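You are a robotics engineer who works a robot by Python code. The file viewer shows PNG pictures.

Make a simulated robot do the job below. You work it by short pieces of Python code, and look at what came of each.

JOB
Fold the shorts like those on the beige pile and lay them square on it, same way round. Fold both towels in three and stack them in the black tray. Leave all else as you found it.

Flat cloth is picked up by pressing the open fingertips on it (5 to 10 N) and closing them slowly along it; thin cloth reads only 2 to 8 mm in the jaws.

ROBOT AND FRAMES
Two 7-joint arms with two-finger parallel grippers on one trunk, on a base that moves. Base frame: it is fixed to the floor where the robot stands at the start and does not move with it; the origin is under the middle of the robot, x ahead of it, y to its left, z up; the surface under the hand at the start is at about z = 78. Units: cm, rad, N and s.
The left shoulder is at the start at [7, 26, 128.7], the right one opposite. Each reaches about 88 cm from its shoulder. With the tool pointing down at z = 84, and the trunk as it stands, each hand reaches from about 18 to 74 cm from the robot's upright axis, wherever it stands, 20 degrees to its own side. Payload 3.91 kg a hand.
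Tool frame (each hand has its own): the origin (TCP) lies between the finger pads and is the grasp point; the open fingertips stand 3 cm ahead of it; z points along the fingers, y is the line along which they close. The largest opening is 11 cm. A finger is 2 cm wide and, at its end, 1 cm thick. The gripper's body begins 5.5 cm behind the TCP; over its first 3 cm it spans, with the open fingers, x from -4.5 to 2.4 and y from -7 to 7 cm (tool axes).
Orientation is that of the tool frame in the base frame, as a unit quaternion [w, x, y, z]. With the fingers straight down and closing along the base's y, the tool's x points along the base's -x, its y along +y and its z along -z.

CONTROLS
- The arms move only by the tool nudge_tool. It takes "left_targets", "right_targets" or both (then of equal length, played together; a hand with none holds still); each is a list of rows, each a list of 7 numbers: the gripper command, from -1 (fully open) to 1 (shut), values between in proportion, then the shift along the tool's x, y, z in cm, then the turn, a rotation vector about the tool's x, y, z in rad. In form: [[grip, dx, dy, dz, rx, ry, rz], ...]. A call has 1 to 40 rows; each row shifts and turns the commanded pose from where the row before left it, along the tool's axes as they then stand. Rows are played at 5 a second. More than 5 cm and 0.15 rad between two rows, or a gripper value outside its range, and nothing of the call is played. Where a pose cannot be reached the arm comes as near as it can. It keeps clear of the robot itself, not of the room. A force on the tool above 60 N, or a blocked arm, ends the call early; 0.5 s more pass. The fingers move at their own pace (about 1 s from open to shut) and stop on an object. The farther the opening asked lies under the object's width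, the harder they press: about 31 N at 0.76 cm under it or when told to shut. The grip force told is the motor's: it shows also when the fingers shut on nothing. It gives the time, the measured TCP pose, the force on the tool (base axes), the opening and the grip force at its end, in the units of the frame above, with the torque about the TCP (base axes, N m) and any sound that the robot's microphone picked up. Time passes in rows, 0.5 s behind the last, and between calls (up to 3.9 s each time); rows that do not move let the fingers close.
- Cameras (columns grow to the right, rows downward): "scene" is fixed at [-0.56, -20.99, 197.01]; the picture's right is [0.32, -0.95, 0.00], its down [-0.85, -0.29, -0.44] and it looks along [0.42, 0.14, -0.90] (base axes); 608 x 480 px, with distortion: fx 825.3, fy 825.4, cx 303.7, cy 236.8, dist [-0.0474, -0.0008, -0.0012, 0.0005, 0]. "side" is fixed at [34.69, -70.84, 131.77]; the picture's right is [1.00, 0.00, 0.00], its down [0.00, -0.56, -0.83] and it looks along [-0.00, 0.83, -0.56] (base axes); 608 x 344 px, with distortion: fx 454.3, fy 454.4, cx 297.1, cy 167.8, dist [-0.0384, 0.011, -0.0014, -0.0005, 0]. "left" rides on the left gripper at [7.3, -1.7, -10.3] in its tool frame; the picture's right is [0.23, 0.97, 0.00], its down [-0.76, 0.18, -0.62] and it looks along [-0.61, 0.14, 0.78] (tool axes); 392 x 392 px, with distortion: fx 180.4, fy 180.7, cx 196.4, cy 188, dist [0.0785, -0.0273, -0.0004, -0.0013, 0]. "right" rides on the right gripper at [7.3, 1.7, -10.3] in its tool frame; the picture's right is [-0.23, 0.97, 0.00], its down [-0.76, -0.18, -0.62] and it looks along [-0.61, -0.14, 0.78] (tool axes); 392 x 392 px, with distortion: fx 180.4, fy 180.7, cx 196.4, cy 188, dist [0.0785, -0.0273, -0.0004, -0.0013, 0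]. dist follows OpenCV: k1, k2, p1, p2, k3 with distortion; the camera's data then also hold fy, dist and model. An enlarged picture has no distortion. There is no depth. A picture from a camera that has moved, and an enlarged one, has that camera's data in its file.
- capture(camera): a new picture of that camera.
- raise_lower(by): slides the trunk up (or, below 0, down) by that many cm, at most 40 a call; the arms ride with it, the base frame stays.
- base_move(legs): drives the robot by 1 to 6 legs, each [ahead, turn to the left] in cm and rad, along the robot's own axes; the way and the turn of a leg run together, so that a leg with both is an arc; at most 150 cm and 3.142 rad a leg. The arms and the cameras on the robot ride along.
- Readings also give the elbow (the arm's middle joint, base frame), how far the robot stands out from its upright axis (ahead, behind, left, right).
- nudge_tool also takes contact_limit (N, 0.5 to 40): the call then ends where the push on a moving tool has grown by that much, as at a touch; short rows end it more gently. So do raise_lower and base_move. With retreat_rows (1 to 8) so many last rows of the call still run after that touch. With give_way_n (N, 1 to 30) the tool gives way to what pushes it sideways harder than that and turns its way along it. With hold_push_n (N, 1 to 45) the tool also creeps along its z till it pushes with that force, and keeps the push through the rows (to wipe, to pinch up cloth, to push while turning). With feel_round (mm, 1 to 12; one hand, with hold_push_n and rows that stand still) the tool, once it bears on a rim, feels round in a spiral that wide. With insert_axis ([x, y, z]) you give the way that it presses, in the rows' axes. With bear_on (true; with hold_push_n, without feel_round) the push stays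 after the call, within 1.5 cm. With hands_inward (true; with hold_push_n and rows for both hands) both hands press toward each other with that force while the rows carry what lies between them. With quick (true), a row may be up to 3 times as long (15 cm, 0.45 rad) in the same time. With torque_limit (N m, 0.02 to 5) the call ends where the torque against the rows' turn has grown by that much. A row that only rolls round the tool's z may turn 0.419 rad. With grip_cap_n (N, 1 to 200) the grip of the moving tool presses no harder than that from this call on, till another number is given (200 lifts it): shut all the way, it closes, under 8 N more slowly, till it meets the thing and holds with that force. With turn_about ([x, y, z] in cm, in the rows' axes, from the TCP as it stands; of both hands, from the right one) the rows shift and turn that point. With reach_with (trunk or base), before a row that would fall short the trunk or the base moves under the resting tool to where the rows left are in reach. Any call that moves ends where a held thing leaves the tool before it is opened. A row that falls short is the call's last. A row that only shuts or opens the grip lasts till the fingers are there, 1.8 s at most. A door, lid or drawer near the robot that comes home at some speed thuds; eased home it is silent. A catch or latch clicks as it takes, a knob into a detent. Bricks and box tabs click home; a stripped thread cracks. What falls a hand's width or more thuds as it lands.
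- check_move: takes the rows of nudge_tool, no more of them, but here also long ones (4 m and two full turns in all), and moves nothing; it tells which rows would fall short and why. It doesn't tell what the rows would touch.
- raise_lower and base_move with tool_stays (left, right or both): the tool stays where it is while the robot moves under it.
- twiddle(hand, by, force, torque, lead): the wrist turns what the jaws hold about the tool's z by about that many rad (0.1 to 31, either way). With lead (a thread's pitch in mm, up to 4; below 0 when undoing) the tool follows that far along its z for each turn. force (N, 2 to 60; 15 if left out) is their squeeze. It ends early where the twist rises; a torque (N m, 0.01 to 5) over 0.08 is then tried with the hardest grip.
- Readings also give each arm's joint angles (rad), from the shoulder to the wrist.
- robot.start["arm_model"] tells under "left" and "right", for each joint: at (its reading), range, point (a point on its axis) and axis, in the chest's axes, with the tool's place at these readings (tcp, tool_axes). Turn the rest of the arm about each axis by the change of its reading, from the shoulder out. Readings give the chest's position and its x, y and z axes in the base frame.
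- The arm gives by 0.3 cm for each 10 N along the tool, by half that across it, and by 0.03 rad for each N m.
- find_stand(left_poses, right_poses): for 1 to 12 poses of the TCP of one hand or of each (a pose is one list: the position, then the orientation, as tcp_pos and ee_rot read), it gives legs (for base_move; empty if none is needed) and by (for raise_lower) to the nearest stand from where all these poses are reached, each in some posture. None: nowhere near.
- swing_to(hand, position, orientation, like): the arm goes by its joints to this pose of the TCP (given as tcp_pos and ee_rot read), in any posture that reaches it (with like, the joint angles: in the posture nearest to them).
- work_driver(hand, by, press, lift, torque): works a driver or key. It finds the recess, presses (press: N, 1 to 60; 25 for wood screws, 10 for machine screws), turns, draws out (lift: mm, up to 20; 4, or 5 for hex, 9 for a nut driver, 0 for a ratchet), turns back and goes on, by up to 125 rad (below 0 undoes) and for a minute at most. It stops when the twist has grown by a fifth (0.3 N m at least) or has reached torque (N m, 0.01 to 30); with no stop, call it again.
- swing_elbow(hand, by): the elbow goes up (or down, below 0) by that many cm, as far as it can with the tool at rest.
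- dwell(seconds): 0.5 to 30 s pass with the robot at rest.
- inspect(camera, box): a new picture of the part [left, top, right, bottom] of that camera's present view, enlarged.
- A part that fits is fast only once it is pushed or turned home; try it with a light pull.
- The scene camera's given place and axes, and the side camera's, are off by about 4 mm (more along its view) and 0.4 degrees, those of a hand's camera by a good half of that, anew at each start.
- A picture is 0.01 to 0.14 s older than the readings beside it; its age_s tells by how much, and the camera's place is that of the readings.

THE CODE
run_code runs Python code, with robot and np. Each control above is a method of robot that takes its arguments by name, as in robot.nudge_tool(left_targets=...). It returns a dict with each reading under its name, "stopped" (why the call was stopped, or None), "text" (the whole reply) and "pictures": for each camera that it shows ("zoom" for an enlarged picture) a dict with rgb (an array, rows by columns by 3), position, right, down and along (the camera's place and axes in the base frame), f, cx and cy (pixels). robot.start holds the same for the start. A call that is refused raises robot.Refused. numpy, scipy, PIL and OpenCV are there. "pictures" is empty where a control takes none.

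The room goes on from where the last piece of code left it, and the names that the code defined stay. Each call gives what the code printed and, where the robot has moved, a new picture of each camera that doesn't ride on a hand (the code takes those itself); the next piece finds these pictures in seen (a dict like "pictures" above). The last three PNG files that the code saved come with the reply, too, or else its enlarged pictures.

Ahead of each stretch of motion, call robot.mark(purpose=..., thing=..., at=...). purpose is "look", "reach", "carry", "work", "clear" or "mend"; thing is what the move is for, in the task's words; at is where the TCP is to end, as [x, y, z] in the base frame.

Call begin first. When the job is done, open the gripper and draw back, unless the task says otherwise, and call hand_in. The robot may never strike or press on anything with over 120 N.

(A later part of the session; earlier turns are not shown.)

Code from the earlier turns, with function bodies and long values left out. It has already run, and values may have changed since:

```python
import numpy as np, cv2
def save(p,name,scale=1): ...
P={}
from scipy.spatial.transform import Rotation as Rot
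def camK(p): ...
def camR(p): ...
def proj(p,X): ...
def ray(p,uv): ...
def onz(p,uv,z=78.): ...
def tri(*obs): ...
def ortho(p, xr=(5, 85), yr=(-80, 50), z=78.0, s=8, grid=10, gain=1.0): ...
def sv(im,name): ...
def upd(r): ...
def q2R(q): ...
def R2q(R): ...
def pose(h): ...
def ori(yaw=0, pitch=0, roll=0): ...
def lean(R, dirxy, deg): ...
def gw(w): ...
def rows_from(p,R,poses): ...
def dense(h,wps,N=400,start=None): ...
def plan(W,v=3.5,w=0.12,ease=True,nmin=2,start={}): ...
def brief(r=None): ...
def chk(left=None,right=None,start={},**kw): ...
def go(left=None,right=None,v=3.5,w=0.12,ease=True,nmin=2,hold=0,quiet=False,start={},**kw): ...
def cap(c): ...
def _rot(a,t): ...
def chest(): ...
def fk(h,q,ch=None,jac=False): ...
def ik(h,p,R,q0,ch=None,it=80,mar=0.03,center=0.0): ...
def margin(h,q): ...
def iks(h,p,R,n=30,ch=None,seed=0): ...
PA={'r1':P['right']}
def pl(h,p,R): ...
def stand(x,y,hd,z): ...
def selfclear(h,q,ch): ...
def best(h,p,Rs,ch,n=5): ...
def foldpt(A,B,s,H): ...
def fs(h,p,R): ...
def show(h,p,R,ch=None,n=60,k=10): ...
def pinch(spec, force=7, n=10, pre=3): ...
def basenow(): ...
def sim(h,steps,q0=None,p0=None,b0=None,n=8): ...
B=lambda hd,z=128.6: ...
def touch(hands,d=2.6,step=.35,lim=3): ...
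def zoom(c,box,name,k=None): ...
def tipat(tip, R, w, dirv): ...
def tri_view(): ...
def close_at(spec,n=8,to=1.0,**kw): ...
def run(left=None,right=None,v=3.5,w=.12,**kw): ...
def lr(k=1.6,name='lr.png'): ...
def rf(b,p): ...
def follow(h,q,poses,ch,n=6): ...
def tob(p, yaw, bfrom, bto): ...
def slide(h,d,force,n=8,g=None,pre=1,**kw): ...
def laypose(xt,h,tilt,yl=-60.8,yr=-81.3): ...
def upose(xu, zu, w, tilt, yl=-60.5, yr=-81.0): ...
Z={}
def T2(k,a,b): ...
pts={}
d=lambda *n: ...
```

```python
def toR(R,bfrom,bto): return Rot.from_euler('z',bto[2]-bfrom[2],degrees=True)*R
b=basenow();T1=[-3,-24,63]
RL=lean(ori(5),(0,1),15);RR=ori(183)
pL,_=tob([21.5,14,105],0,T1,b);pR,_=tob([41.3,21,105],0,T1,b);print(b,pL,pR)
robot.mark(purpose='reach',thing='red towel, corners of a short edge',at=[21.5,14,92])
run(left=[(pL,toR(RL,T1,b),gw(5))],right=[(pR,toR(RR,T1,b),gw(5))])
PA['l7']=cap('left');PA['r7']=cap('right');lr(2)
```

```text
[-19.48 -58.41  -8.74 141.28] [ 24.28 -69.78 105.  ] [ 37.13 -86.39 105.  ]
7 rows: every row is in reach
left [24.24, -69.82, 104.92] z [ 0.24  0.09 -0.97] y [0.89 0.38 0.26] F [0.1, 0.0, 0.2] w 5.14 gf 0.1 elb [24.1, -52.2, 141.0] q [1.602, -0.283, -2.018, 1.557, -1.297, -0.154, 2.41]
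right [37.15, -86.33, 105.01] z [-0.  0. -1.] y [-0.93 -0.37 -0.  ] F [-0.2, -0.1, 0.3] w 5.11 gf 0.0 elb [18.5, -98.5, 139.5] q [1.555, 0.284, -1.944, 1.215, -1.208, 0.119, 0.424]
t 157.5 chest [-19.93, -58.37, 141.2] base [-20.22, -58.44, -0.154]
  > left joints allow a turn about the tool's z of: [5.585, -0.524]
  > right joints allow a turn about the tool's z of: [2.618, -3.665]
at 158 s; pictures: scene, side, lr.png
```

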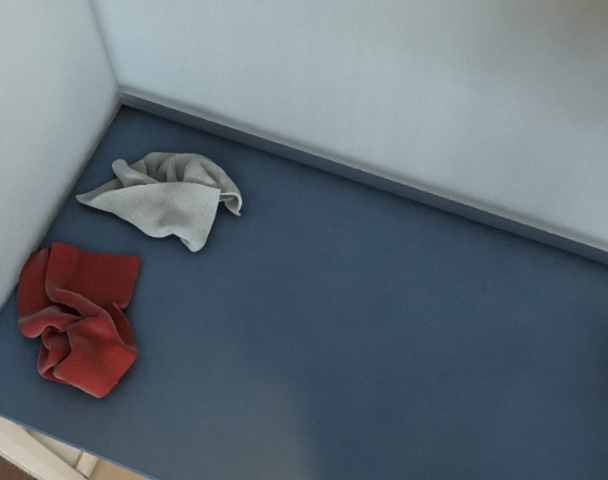

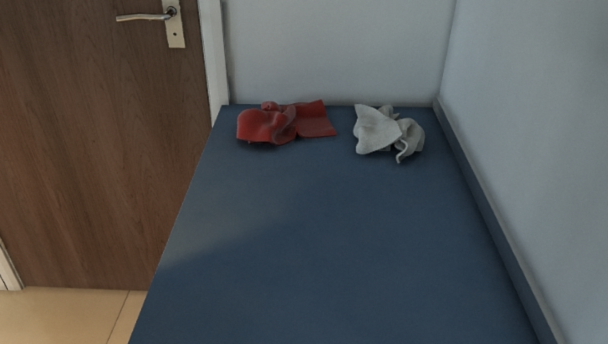

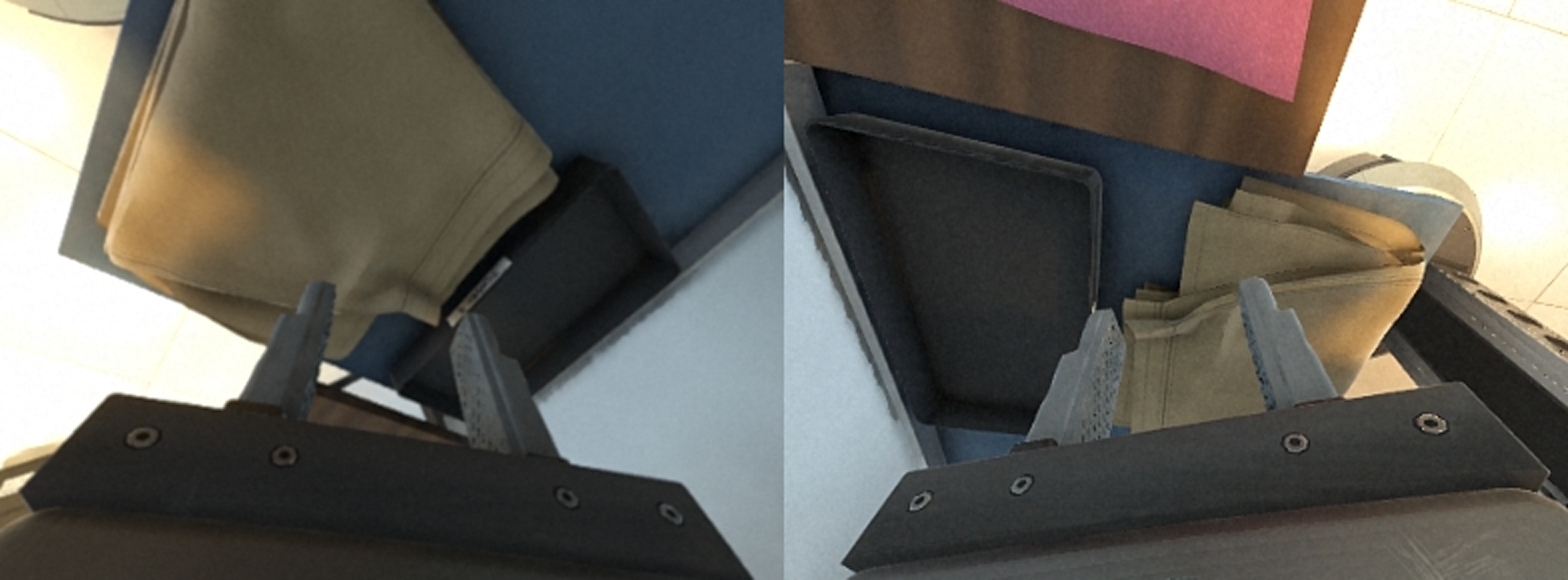

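```python
def gam(im,g=.5): return (255*(im/255.)**g).astype(np.uint8)
ims=[gam(ortho(PA[k],xr=(40,72),yr=(-92,-50),s=14,z=82.5,grid=0)) for k in('r7','l7','r6','l6')]
im=np.vstack([np.hstack(ims[:2]),np.hstack(ims[2:])]);sv(im,'o3.png')
print('NR',tri((PA['r7'],((1100-784)/2,175/2)),(PA['r6'],((1240-784)/2,93/2))))
print('FR',tri((PA['r7'],((808-784)/2,124/2)),(PA['r6'],((1036-784)/2,148/2))))
print('NL',tri((PA['l7'],(613/2,168/2)),(PA['l6'],(341/2,86/2)),(PA['r1'],(472/2,160/2))))
print('FL',tri((PA['l7'],(679/2,267/2)),(PA['l6'],(543/2,142/2)),(PA['r1'],(735/2,106/2))))
b=basenow();dx,dy=T1[0]-b[0],T1[1]-b[1];hd=np.degrees(np.arctan2(dy,dx));print(hd,np.hypot(dx,dy))
r=upd(robot.base_move(legs=[[0,float(np.radians(hd-b[2]))],[float(np.hypot(dx,dy)),0]]));brief(r)
r=upd(robot.raise_lower(by=-13));brief(r);print(basenow())
lr(2)
```

```text
NR (array([ 43.9 , -86.53,  79.73]), [0.03, 0.03])
FR (array([ 62.15, -87.38,  84.86]), [0.08, 0.08])
NL (array([ 45.23, -54.81,  83.35]), [0.49, 0.22, 0.65])
FL (array([ 64.92, -55.58,  82.75]), [0.22, 0.33, 0.19])
64.37707952989625 38.18940081124583
left [20.55, 15.3, 105.01] z [-0.01  0.27 -0.96] y [-0.11  0.96  0.26] F [0.3, -0.2, 0.1] w 5.14 gf 0.1 elb [3.7, 20.5, 141.0] q [1.602, -0.281, -2.018, 1.562, -1.299, -0.162, 2.416]
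right [40.15, 22.81, 105.1] z [-0.  0. -1.] y [ 0.08 -1.   -0.  ] F [-0.1, 0.0, 0.0] w 5.11 gf 0.2 elb [46.5, 1.6, 139.5] q [1.555, 0.286, -1.943, 1.216, -1.208, 0.115, 0.428]
t 163.4 chest [-3.24, -23.69, 141.2] base [-2.8, -23.53, 1.124]
left [20.58, 15.43, 92.04] z [-0.01  0.27 -0.96] y [-0.11  0.96  0.26] F [-0.1, -0.1, -0.2] w 5.14 gf 0.1 elb [3.7, 20.5, 128.0] q [1.606, -0.279, -2.016, 1.566, -1.3, -0.161, 2.417]
right [40.18, 22.93, 92.06] z [-0.  0. -1.] y [ 0.08 -1.   -0.  ] F [0.4, -0.1, 0.1] w 5.11 gf 0.1 elb [46.5, 1.6, 126.6] q [1.559, 0.286, -1.948, 1.22, -1.206, 0.119, 0.431]
t 165.7 chest [-3.17, -23.53, 128.14] base [-2.81, -23.54, 1.124]
[ -2.99 -23.15  64.35 128.14]
at 166 s; pictures: scene, side, o3.png, lr.png
```

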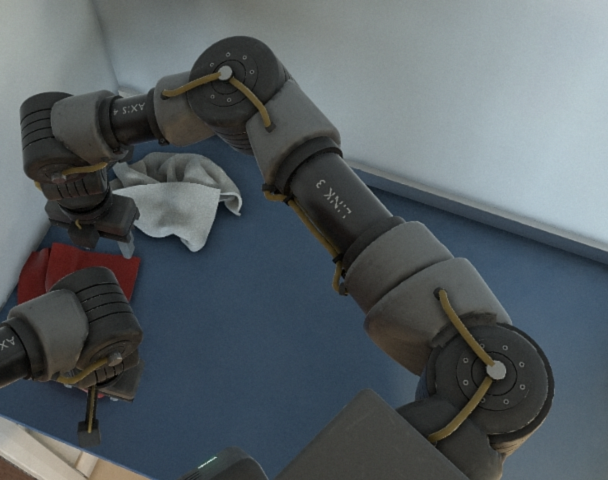

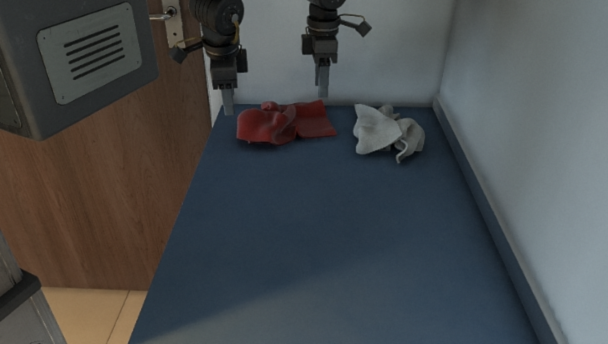

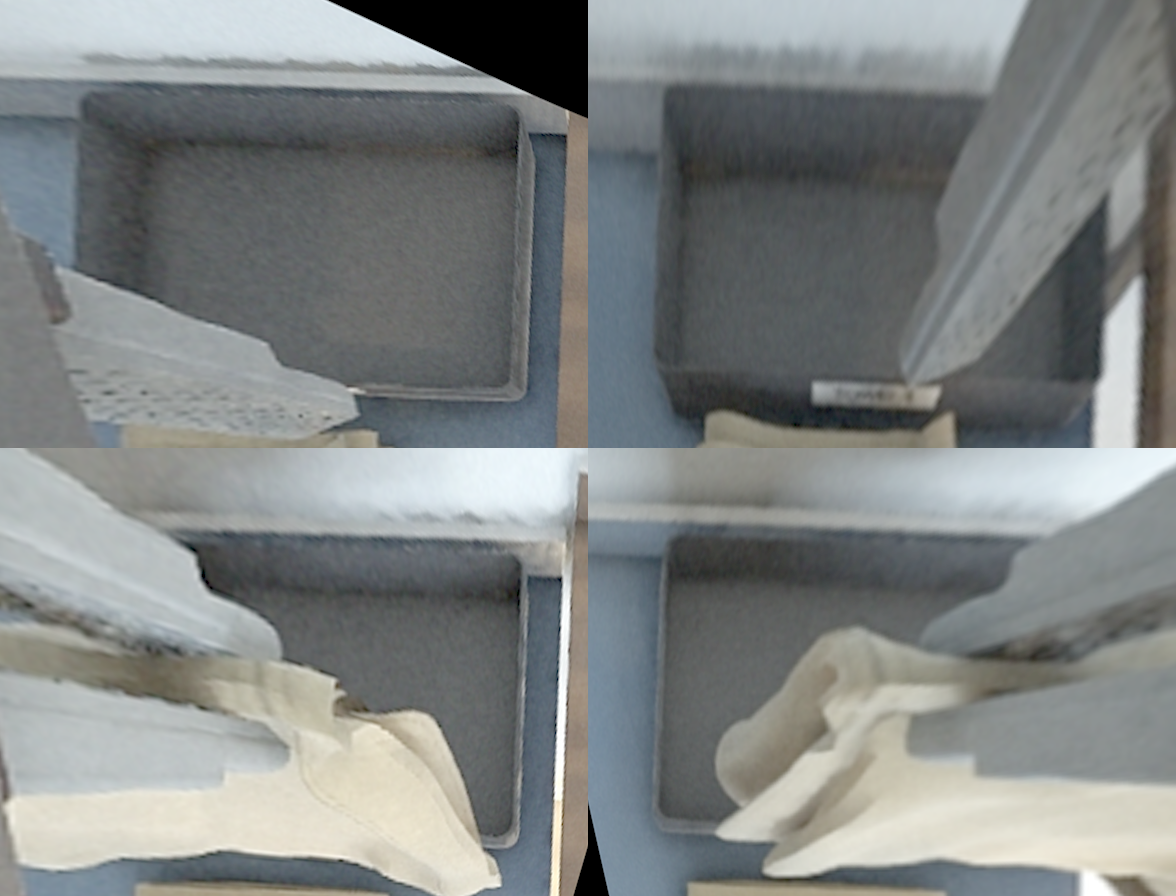

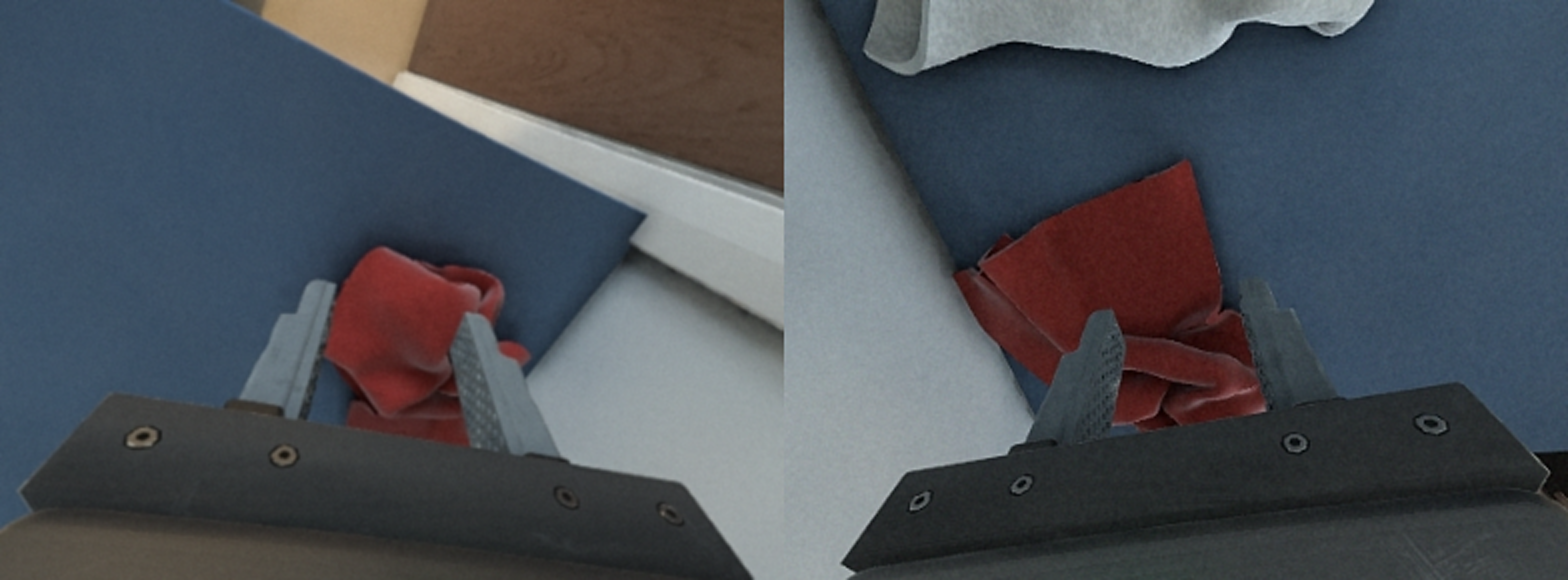

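```python
def zoomg(c,box,name,g=.6,size=900):
    z=robot.inspect(camera=c,box=box)['pictures']['zoom'];k=size/max(z['rgb'].shape[:2]);z['k']=k
    sv(cv2.resize(gam(z['rgb'],g),None,fx=k,fy=k,interpolation=cv2.INTER_CUBIC),name);return z
za=zoomg('left',[155,110,275,230],'z1.png');zb=zoomg('side',[228,95,338,157],'z2.png',size=1200);zc=zoomg('right',[80,65,240,225],'z3.png')
```

```text
at 166 s; pictures: z1.png, z2.png, z3.png
```

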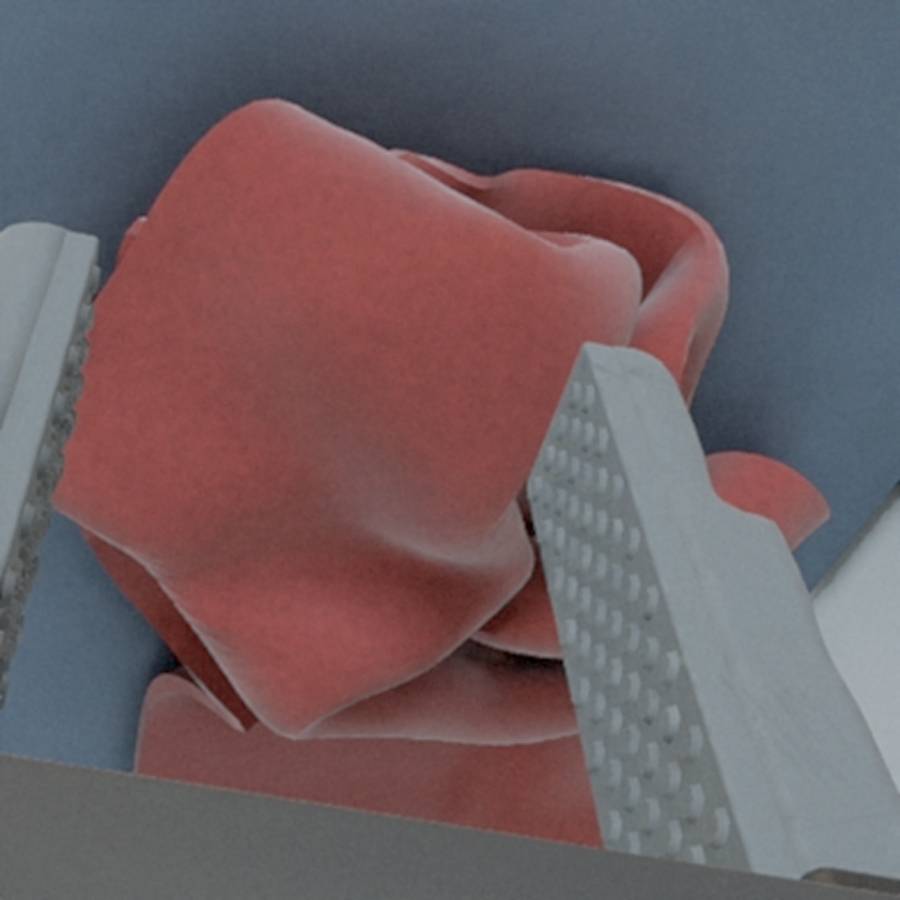

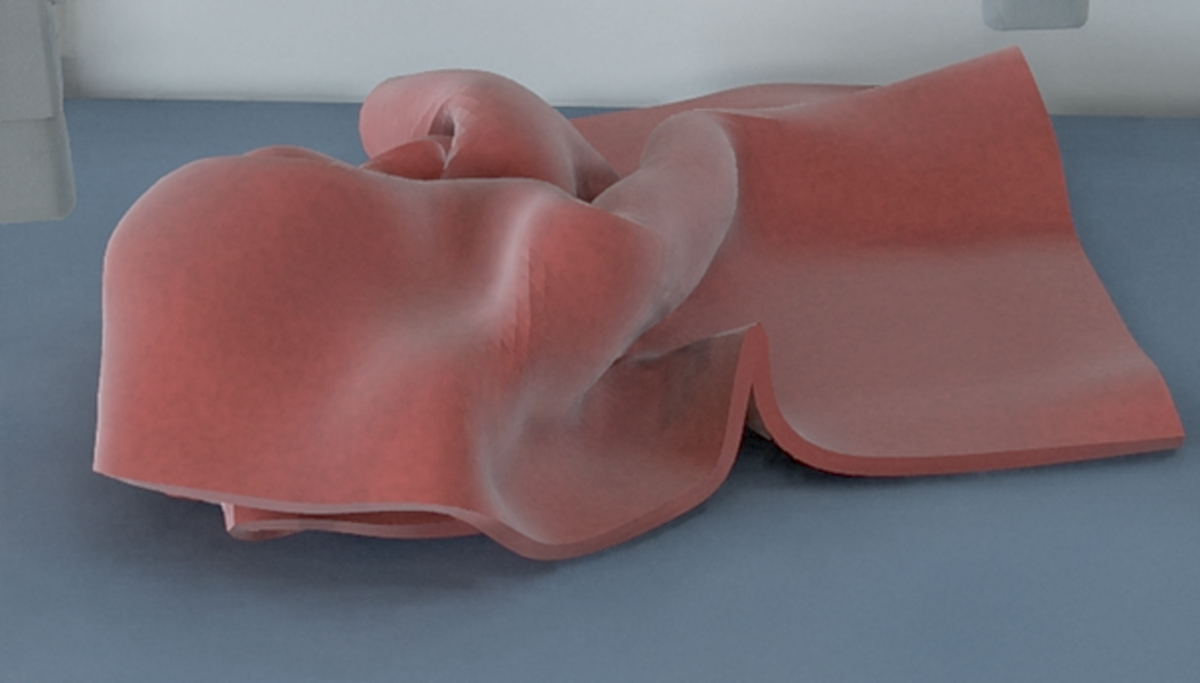

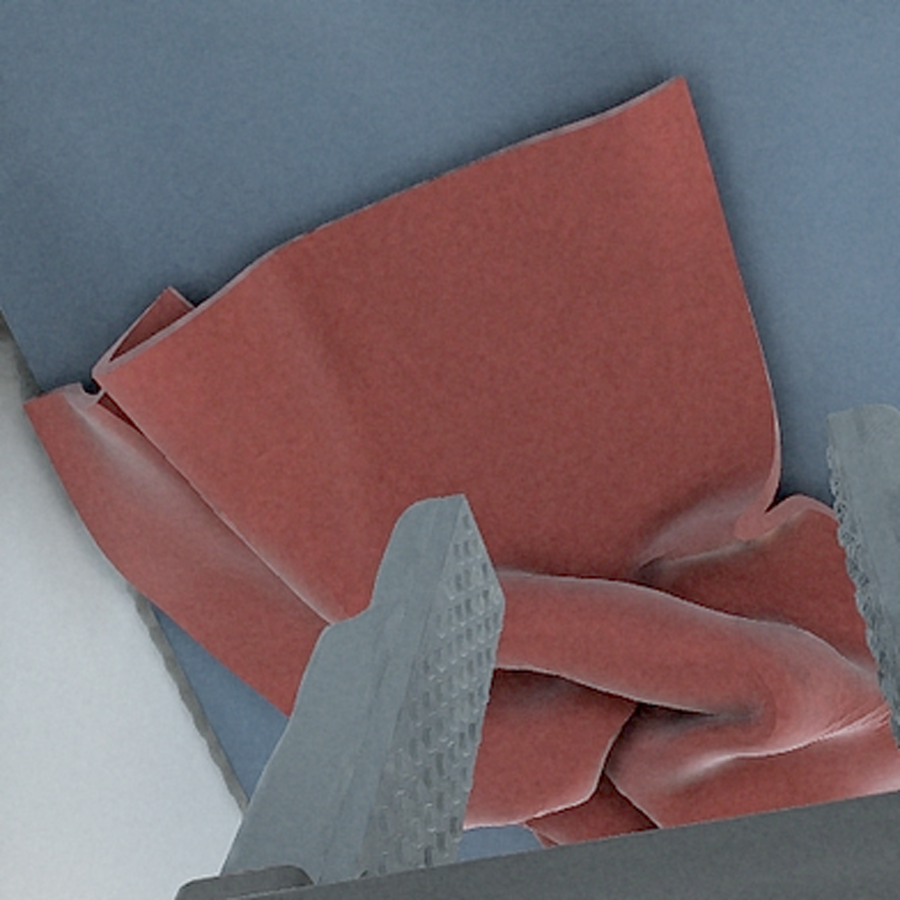

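```python
def px(z,a): return np.array(a,float)/z['k']
X,e=tri((zc,px(zc,(683,76))),(zb,px(zb,(1182,436))));print('R1',X,e)
print(onz(zc,[px(zc,(683,76))],79.0),onz(zc,[px(zc,p) for p in[(600,118),(450,175),(300,236),(720,210),(755,330),(25,402)]],78.5))
sv(gam(ortho(P['right'],xr=(28,50),yr=(12,40),s=30,z=78.5,grid=2),.7),'o3.png')
```

```text
R1 [43.95 21.67 78.63] [0.27, 0.27]
[[44.27 21.63 79.  ]] [[43.71 23.39 78.5 ]
 [43.13 26.71 78.5 ]
 [42.43 30.26 78.5 ]
 [41.6  21.16 78.5 ]
 [38.9  20.65 78.5 ]
 [39.78 38.16 78.5 ]]
at 166 s; pictures: o3.png
```

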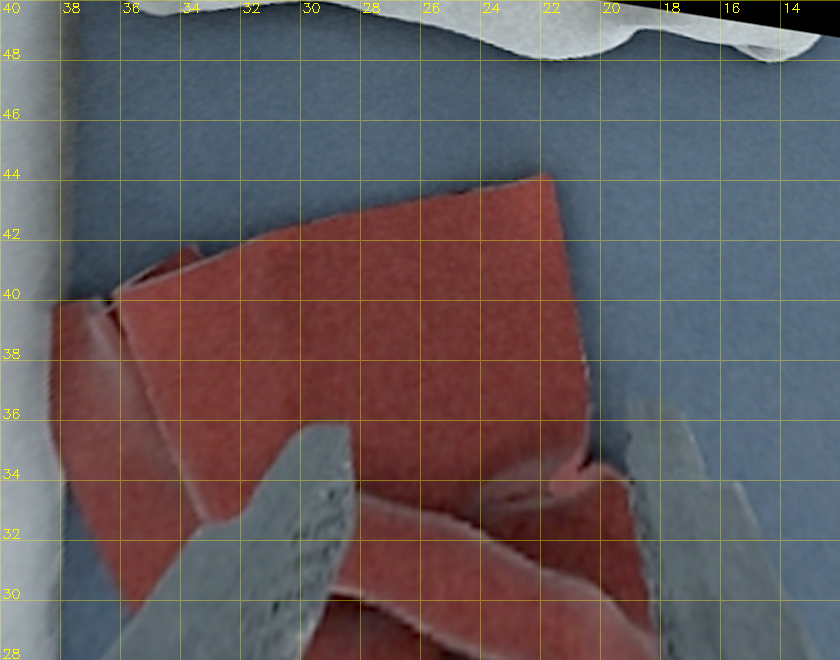

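```python
nR=np.array([.98,.19]);RR=lean(ori(101),-nR,3)
robot.mark(purpose='reach',thing='red towel, corner',at=[42.7,23.1,81.3])
run(right=[([42.2,23,86],ori(115)),([42.7,23.1,82.2],RR)],w=.14,v=2.5,quiet=True)
touch(['right'],d=1.6,step=.3,lim=2.5)
cap('right');a=P['right']['rgb'][:260]
robot.mark(purpose='work',thing='red towel, pinch the corner',at=[40.7,22.7,81.2])
pinch({'right':-nR*2.0},force=6,n=10,pre=2)
cap('right');sv(cv2.resize(gam(np.hstack([a,P['right']['rgb'][:260]]),.7),None,fx=2,fy=2,interpolation=cv2.INTER_CUBIC),'lr.png')
zb=zoomg('side',[275,90,375,147],'z2.png',size=1000)
```

```text
13 rows: every row is in reach
touch stopped in row 5 (right hand): the force on the tool changed by as much as was asked; the commanded pose now lies on the row's line, as far along as the tool got [('right', [42.71, 23.13, 81.27], [0.0, -0.1, 2.3])]
left [20.6, 15.44, 91.95] z [-0.01  0.27 -0.96] y [-0.11  0.96  0.26] F [0.6, -0.1, -0.2] w 5.14 gf 0.0 elb [3.7, 20.5, 128.0] q [1.602, -0.281, -2.019, 1.562, -1.297, -0.162, 2.416]
right [40.81, 22.73, 81.3] z [-0.05 -0.01 -1.  ] y [-0.98 -0.19  0.05] F [1.3, 0.1, 5.9] w 0.63 gf 9.0 elb [43.8, 1.4, 116.7] q [1.274, 0.227, -1.756, 0.852, -1.194, -0.002, 1.569]
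t 173.3 chest [-3.15, -23.51, 128.27] base [-2.81, -23.54, 1.124]
  > right joints allow a turn about the tool's z of: [1.745, -5.061]
at 173 s; pictures: scene, side, lr.png, z2.png
```

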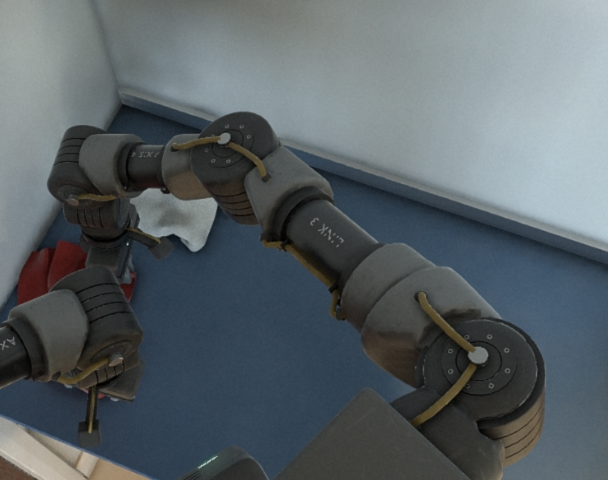

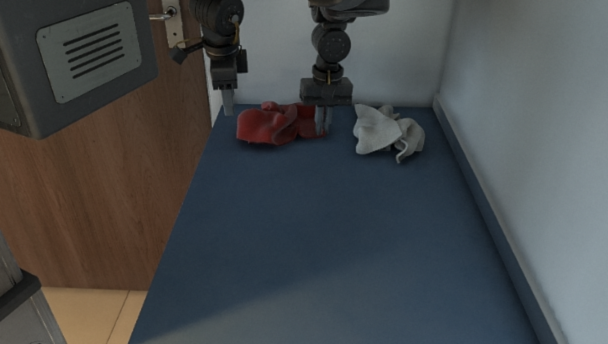

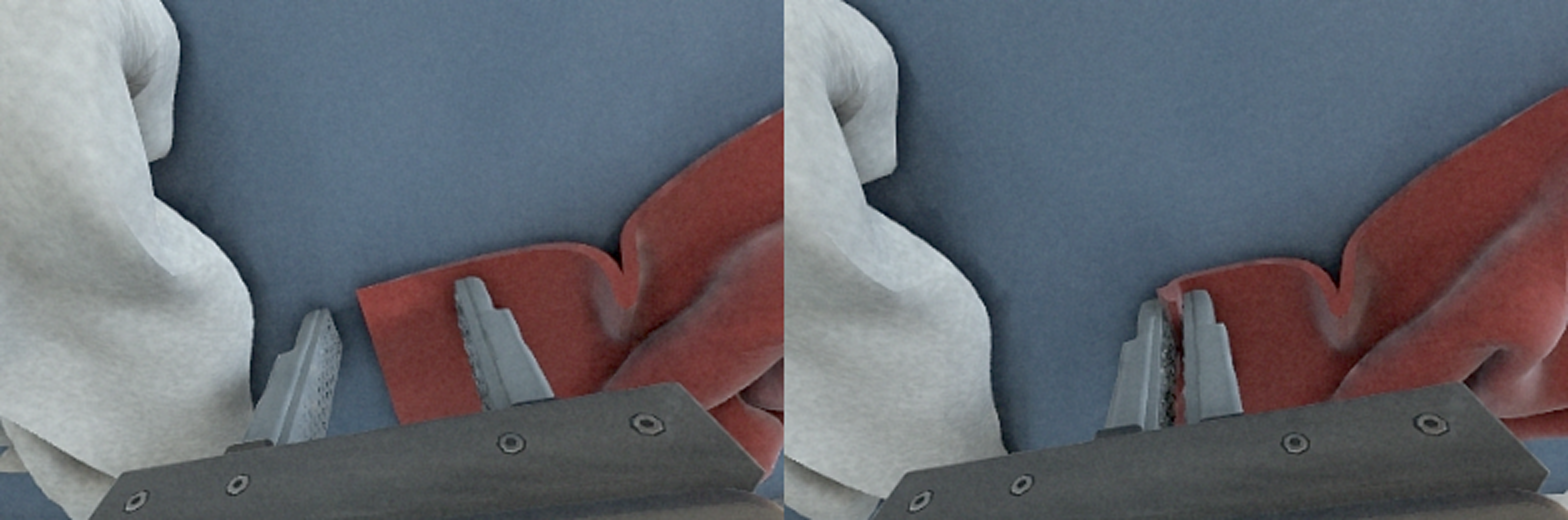

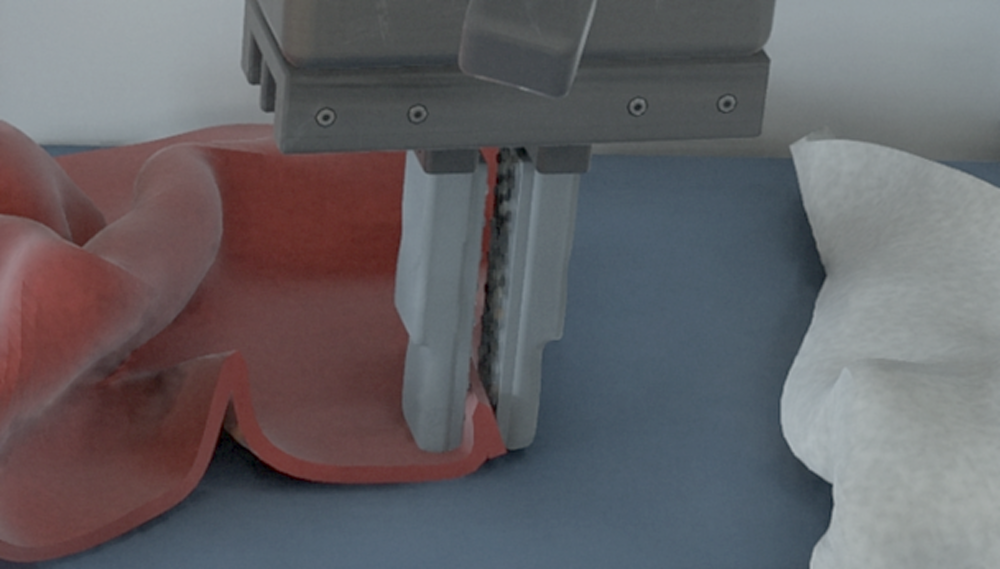

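```python
robot.mark(purpose='carry',thing='red towel, away from the wall',at=[43,-5,85])
run(right=[([41.3,20.5,84],ori(99)),([42.3,10,85],ori(94)),([43,-5,85],ori(90))],v=3)
cap('scene');cap('side');zb=zoomg('side',[200,100,420,224],'z2.png',size=1200)
```

```text
12 rows: every row is in reach
left [20.62, 15.46, 91.93] z [-0.01  0.27 -0.96] y [-0.11  0.96  0.26] F [0.3, 0.2, -0.1] w 5.14 gf 0.1 elb [3.7, 20.5, 128.0] q [1.602, -0.281, -2.018, 1.564, -1.299, -0.161, 2.416]
right [42.88, -5.03, 84.74] z [-0.  0. -1.] y [-1.  0.  0.] F [0.1, 0.5, 0.2] w 0.41 gf 31.2 elb [59.3, -19.7, 119.6] q [1.251, 0.934, -1.829, 2.105, -1.208, -0.421, 2.241]
t 176.2 chest [-3.11, -23.48, 128.2] base [-2.81, -23.54, 1.124]
  > right joints allow a turn about the tool's z of: [0.698, -5.236]
at 176 s; pictures: scene, side, z2.png
```

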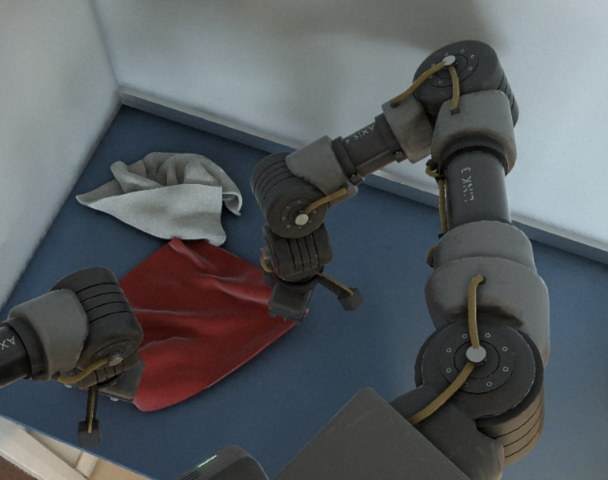

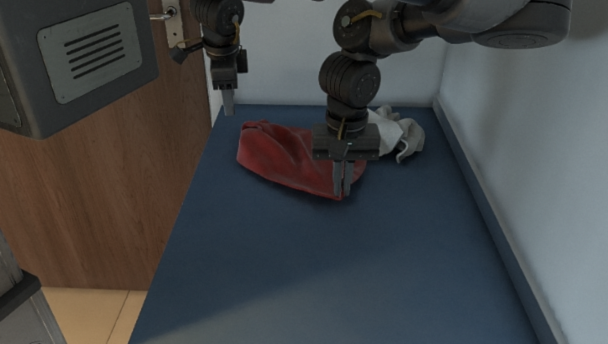

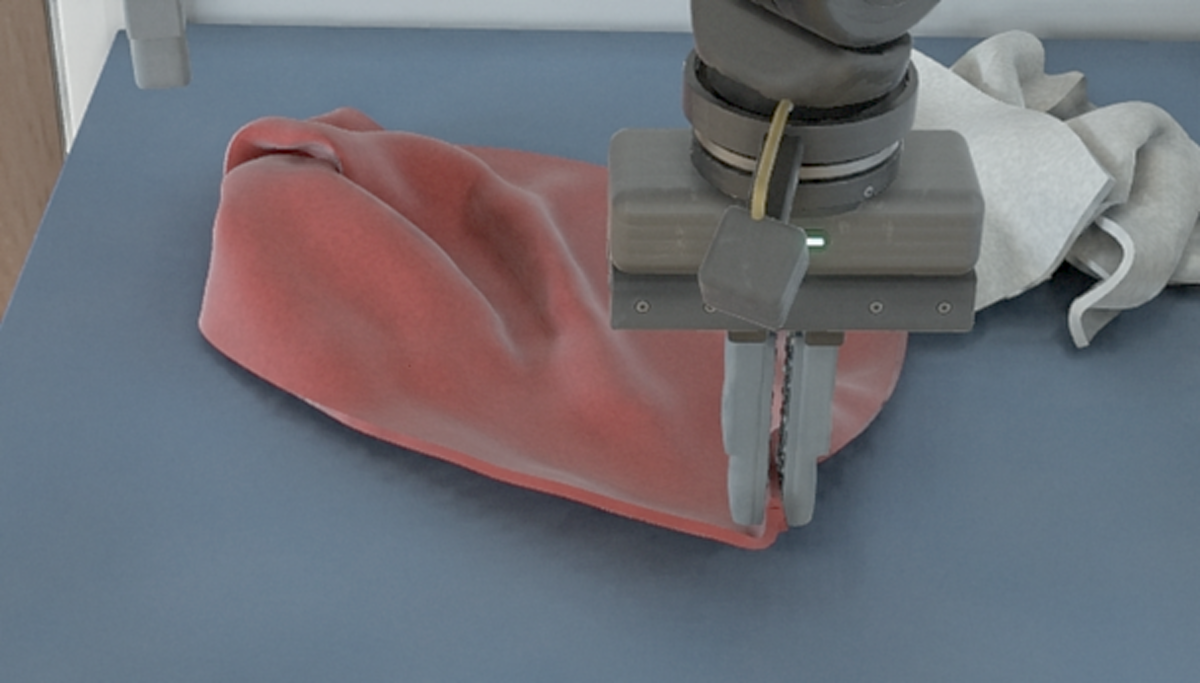

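```python
robot.mark(purpose='carry',thing='red towel, to the middle of the table',at=[31.5,-45,85])
r=upd(robot.base_move(legs=[[-23,-0.43]]));brief(r)
r=upd(robot.base_move(legs=[[0,-0.44]],tool_stays='right'));brief(r);print(basenow())
cap('scene');cap('side');sv(gam(ortho(P['scene'],xr=(10,70),yr=(-55,20),s=14,z=78.6,grid=5),.7),'o1.png');lr(2)
```

```text
left [21.18, -15.58, 91.9] z [ 0.1   0.24 -0.96] y [0.3  0.92 0.26] F [0.3, 0.2, 0.1] w 5.14 gf 0.0 elb [7.9, -4.0, 128.0] q [1.602, -0.281, -2.018, 1.562, -1.299, -0.161, 2.414]
right [32.72, -43.48, 84.75] z [-0.  0. -1.] y [-0.91  0.42  0.  ] F [0.5, 0.2, -0.1] w 0.41 gf 31.5 elb [41.4, -63.8, 119.6] q [1.25, 0.934, -1.827, 2.107, -1.21, -0.421, 2.246]
t 178.7 chest [-16.72, -40.95, 128.2] base [-16.72, -41.01, 0.69]
left [28.31, -34.19, 91.92] z [ 0.19  0.18 -0.96] y [0.67 0.7  0.26] F [0.2, 0.0, -0.2] w 5.14 gf 0.0 elb [21.2, -18.0, 127.8] q [1.597, -0.279, -2.012, 1.557, -1.306, -0.164, 2.405]
right [32.68, -43.49, 84.73] z [ 0.  0. -1.] y [-0.91  0.43 -0.  ] F [0.1, -0.4, 0.1] w 0.41 gf 31.1 elb [33.0, -65.8, 118.3] q [1.314, 0.356, -1.789, 1.67, -1.286, -0.271, 1.991]
t 183.1 chest [-16.83, -41.07, 128.23] base [-16.69, -41.33, 0.251]
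[-16.42 -40.97  14.44 128.23]
at 183 s; pictures: scene, side, o1.png, lr.png
```

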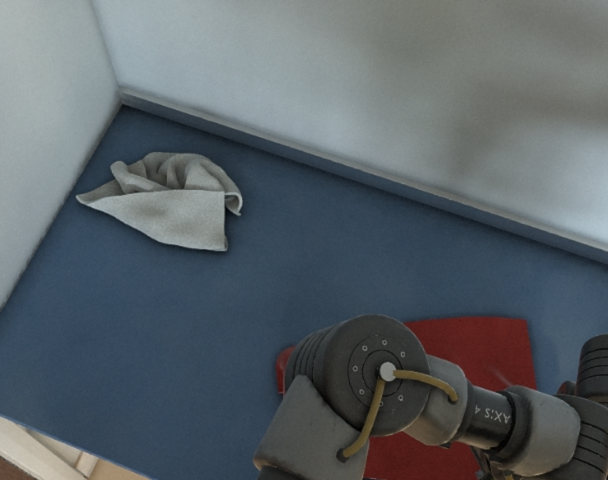

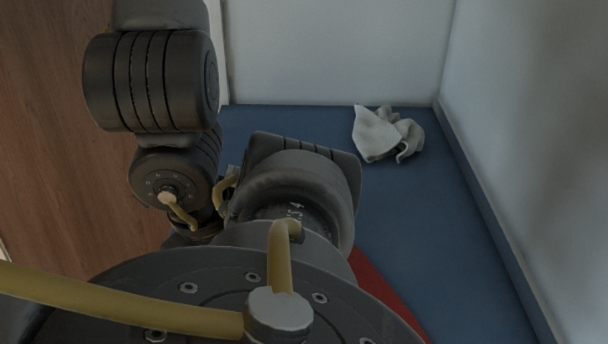

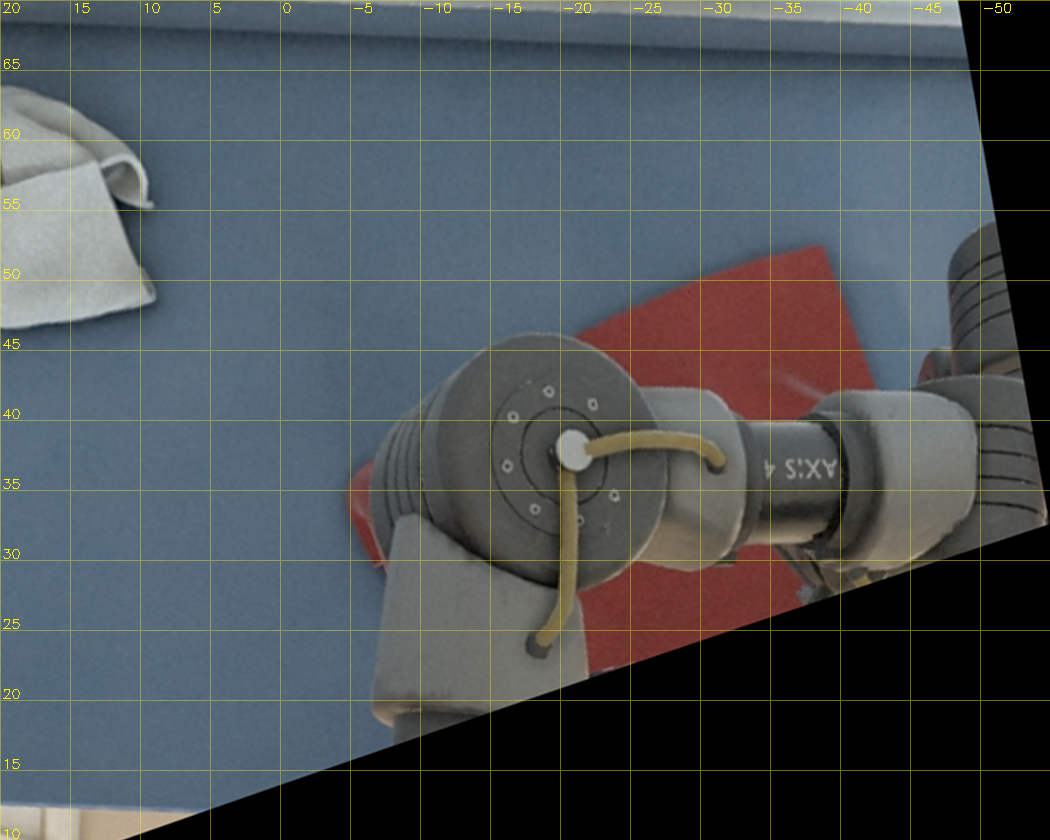

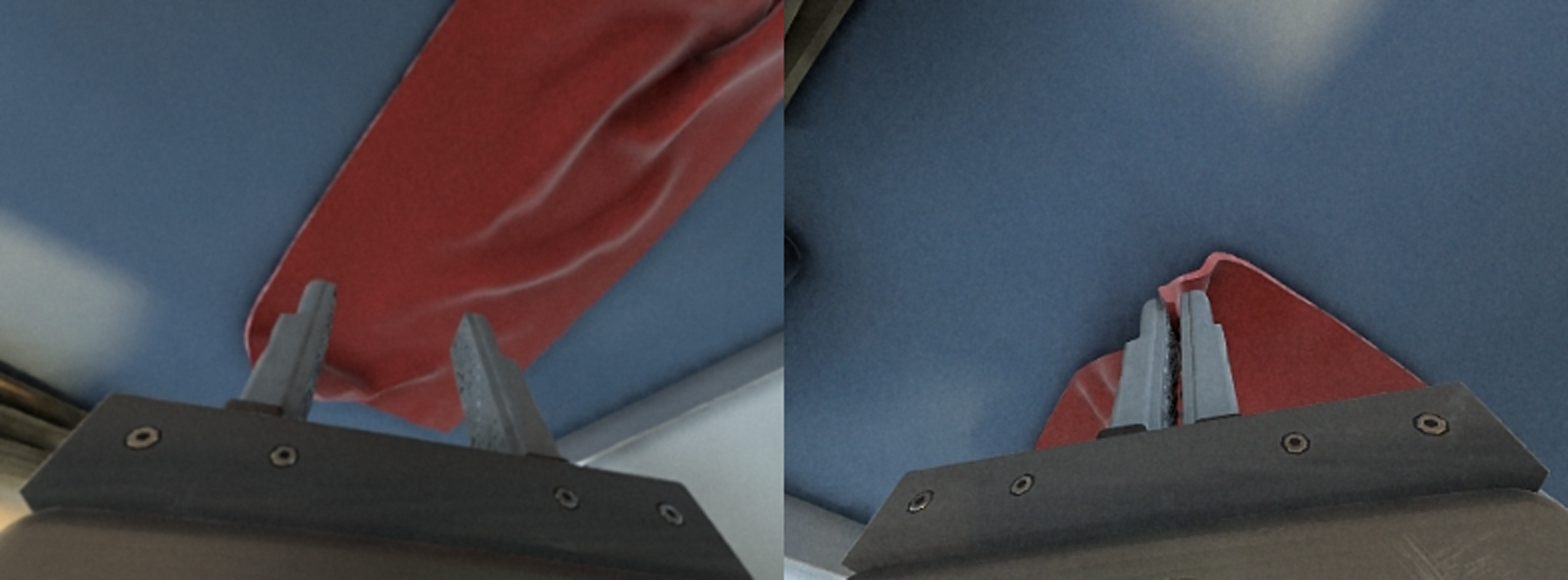

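```python
b=basenow();T2b=[b[0],b[1],-20]
pL,yL=tob([50,-36,89],-160,T2b,b);print(pL,yL)
robot.mark(purpose='reach',thing='red towel, second corner',at=[50,-36,89])
run(left=[([30,-20,92],ori(-70,5)),(pL,ori(yL),gw(5))],right=[([32,-45,85],ori(48)),([31,-46.5,85],ori(30))],w=.14)
cap('scene');sv(gam(ortho(P['scene'],xr=(10,70),yr=(-55,20),s=14,z=78.6,grid=5),.7),'o1.png')
r=upd(robot.base_move(legs=[[0,float(np.radians(-20-b[2]))]],tool_stays='right'));brief(r);print(basenow())
cap('left');sv(gam(ortho(P['left'],xr=(25,62),yr=(-55,-15),s=22,z=78.5,grid=2),.7),'o3.png')
```

```text
[35.55  0.69 89.  ] -125.56353057186696
14 rows: every row is in reach
left [35.57, 0.72, 88.98] z [-0.  0. -1.] y [ 0.81 -0.58 -0.  ] F [0.0, -0.1, -0.1] w 5.14 gf 0.1 elb [15.5, 6.2, 127.1] q [1.587, 0.38, -2.182, 1.206, -1.005, 0.218, 0.009]
right [30.97, -46.48, 85.02] z [ 0.  0. -1.] y [-0.5   0.87  0.  ] F [0.2, 0.2, 0.1] w 0.41 gf 30.8 elb [33.1, -68.4, 119.5] q [1.347, 0.428, -1.859, 1.805, -1.243, -0.286, 2.66]
t 186.6 chest [-16.82, -41.04, 128.28] base [-16.69, -41.33, 0.253]
  > left joints allow a turn about the tool's z of: [3.142, -3.316]
  > right joints allow a turn about the tool's z of: [0.349, -5.76]
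left [50.0, -36.27, 88.96] z [-0. -0. -1.] y [ 0.34 -0.94  0.  ] F [0.3, 0.3, -0.3] w 5.14 gf 0.1 elb [36.5, -20.1, 127.0] q [1.583, 0.389, -2.169, 1.21, -1.007, 0.213, 0.002]
right [30.96, -46.47, 84.99] z [-0. -0. -1.] y [-0.49  0.87  0.  ] F [-0.2, -0.1, 0.2] w 0.41 gf 30.5 elb [17.6, -63.8, 119.9] q [1.356, -0.372, -1.946, 0.99, -1.218, -0.007, 2.1]
t 192.2 chest [-16.85, -41.0, 128.24] base [-16.98, -40.84, -0.35]
[-16.46 -41.14 -20.06 128.24]
at 192 s; pictures: scene, side, o1.png, o3.png
```

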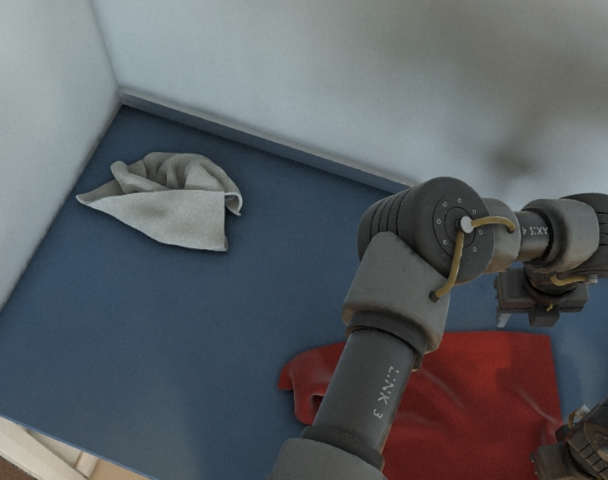

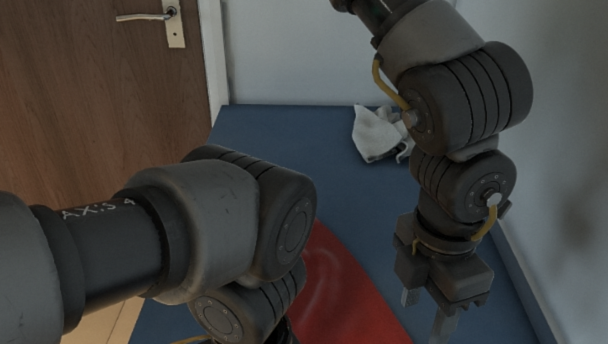

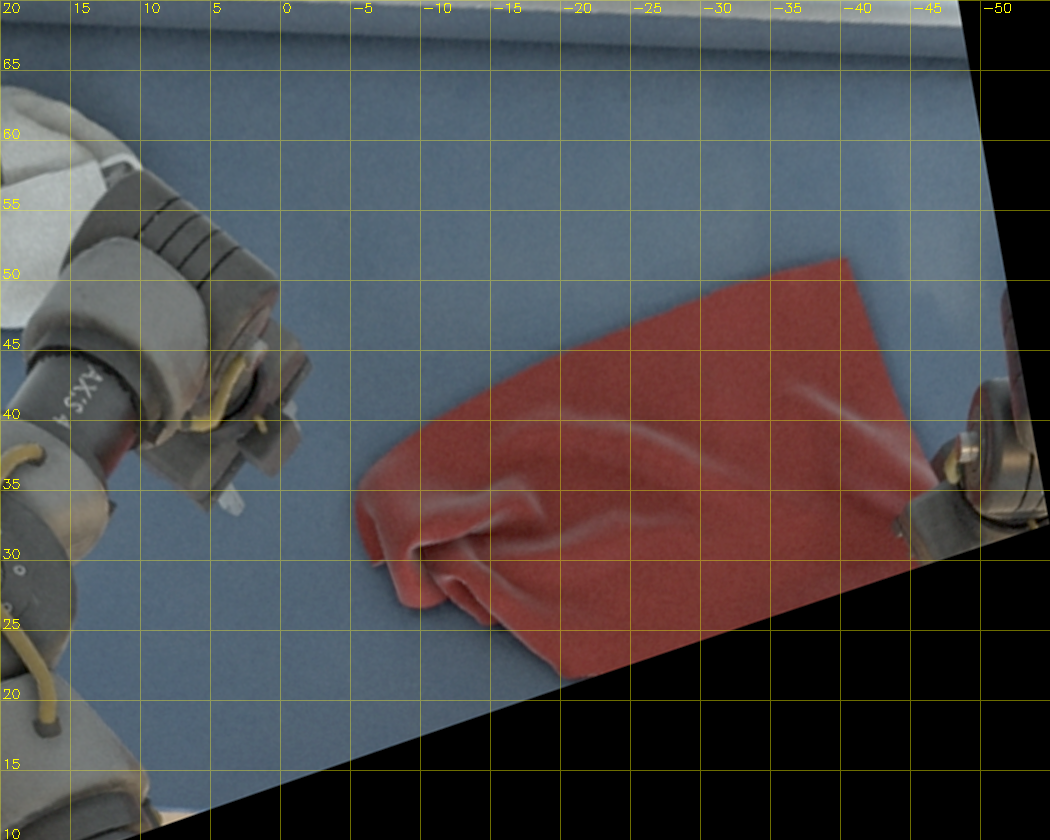

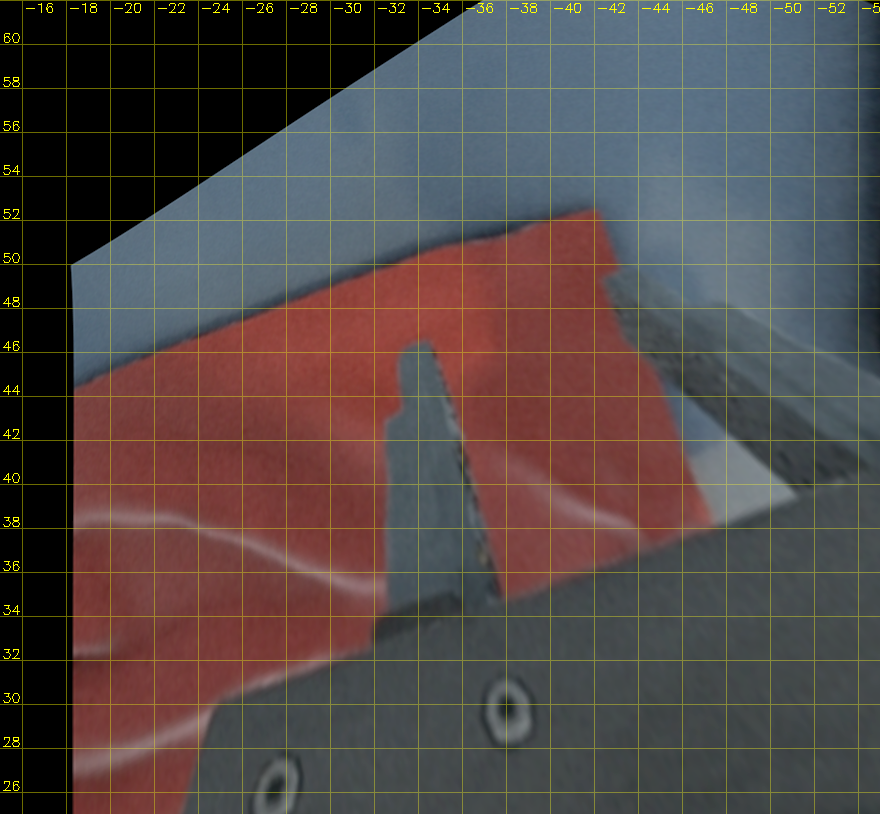

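```python
nL=np.array([.335,-.942]);RL=lean(ori(-160.5),-nL,3)
robot.mark(purpose='reach',thing='red towel, second corner',at=[50.7,-41.6,81.3])
run(left=[([50.5,-40.8,84.5],RL),([50.65,-41.6,82.1],RL)],v=2.5,quiet=True)
touch(['left'],d=1.6,step=.3,lim=2.5)
cap('left');a=P['left']['rgb'][:260]
robot.mark(purpose='work',thing='red towel, pinch the second corner',at=[50,-39.7,81.2])
pinch({'left':-nL*2.0},force=6,n=10,pre=2)
cap('left');sv(cv2.resize(gam(np.hstack([a,P['left']['rgb'][:260]]),.7),None,fx=2,fy=2,interpolation=cv2.INTER_CUBIC),'lr.png')
```

```text
6 rows: every row is in reach
touch stopped in row 5 (left hand): the force on the tool changed by as much as was asked; the commanded pose now lies on the row's line, as far along as the tool got [('left', [50.61, -41.63, 81.29], [0.2, -0.1, 1.0])]
left [50.01, -39.9, 81.31] z [-0.01  0.05 -1.  ] y [ 0.33 -0.94 -0.05] F [-0.1, -1.1, 6.0] w 0.63 gf 7.4 elb [34.6, -27.6, 119.7] q [1.389, 0.178, -2.182, 0.819, -1.011, 0.269, -0.108]
right [30.9, -46.51, 85.02] z [-0. -0. -1.] y [-0.49  0.87  0.  ] F [-0.1, -0.3, 0.1] w 0.41 gf 30.8 elb [17.6, -63.8, 119.9] q [1.356, -0.372, -1.946, 0.99, -1.218, -0.007, 2.1]
t 198.3 chest [-16.95, -41.07, 128.26] base [-16.98, -40.84, -0.348]
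  > left joints allow a turn about the tool's z of: [3.142, -3.665]
at 198 s; pictures: scene, side, lr.png
```

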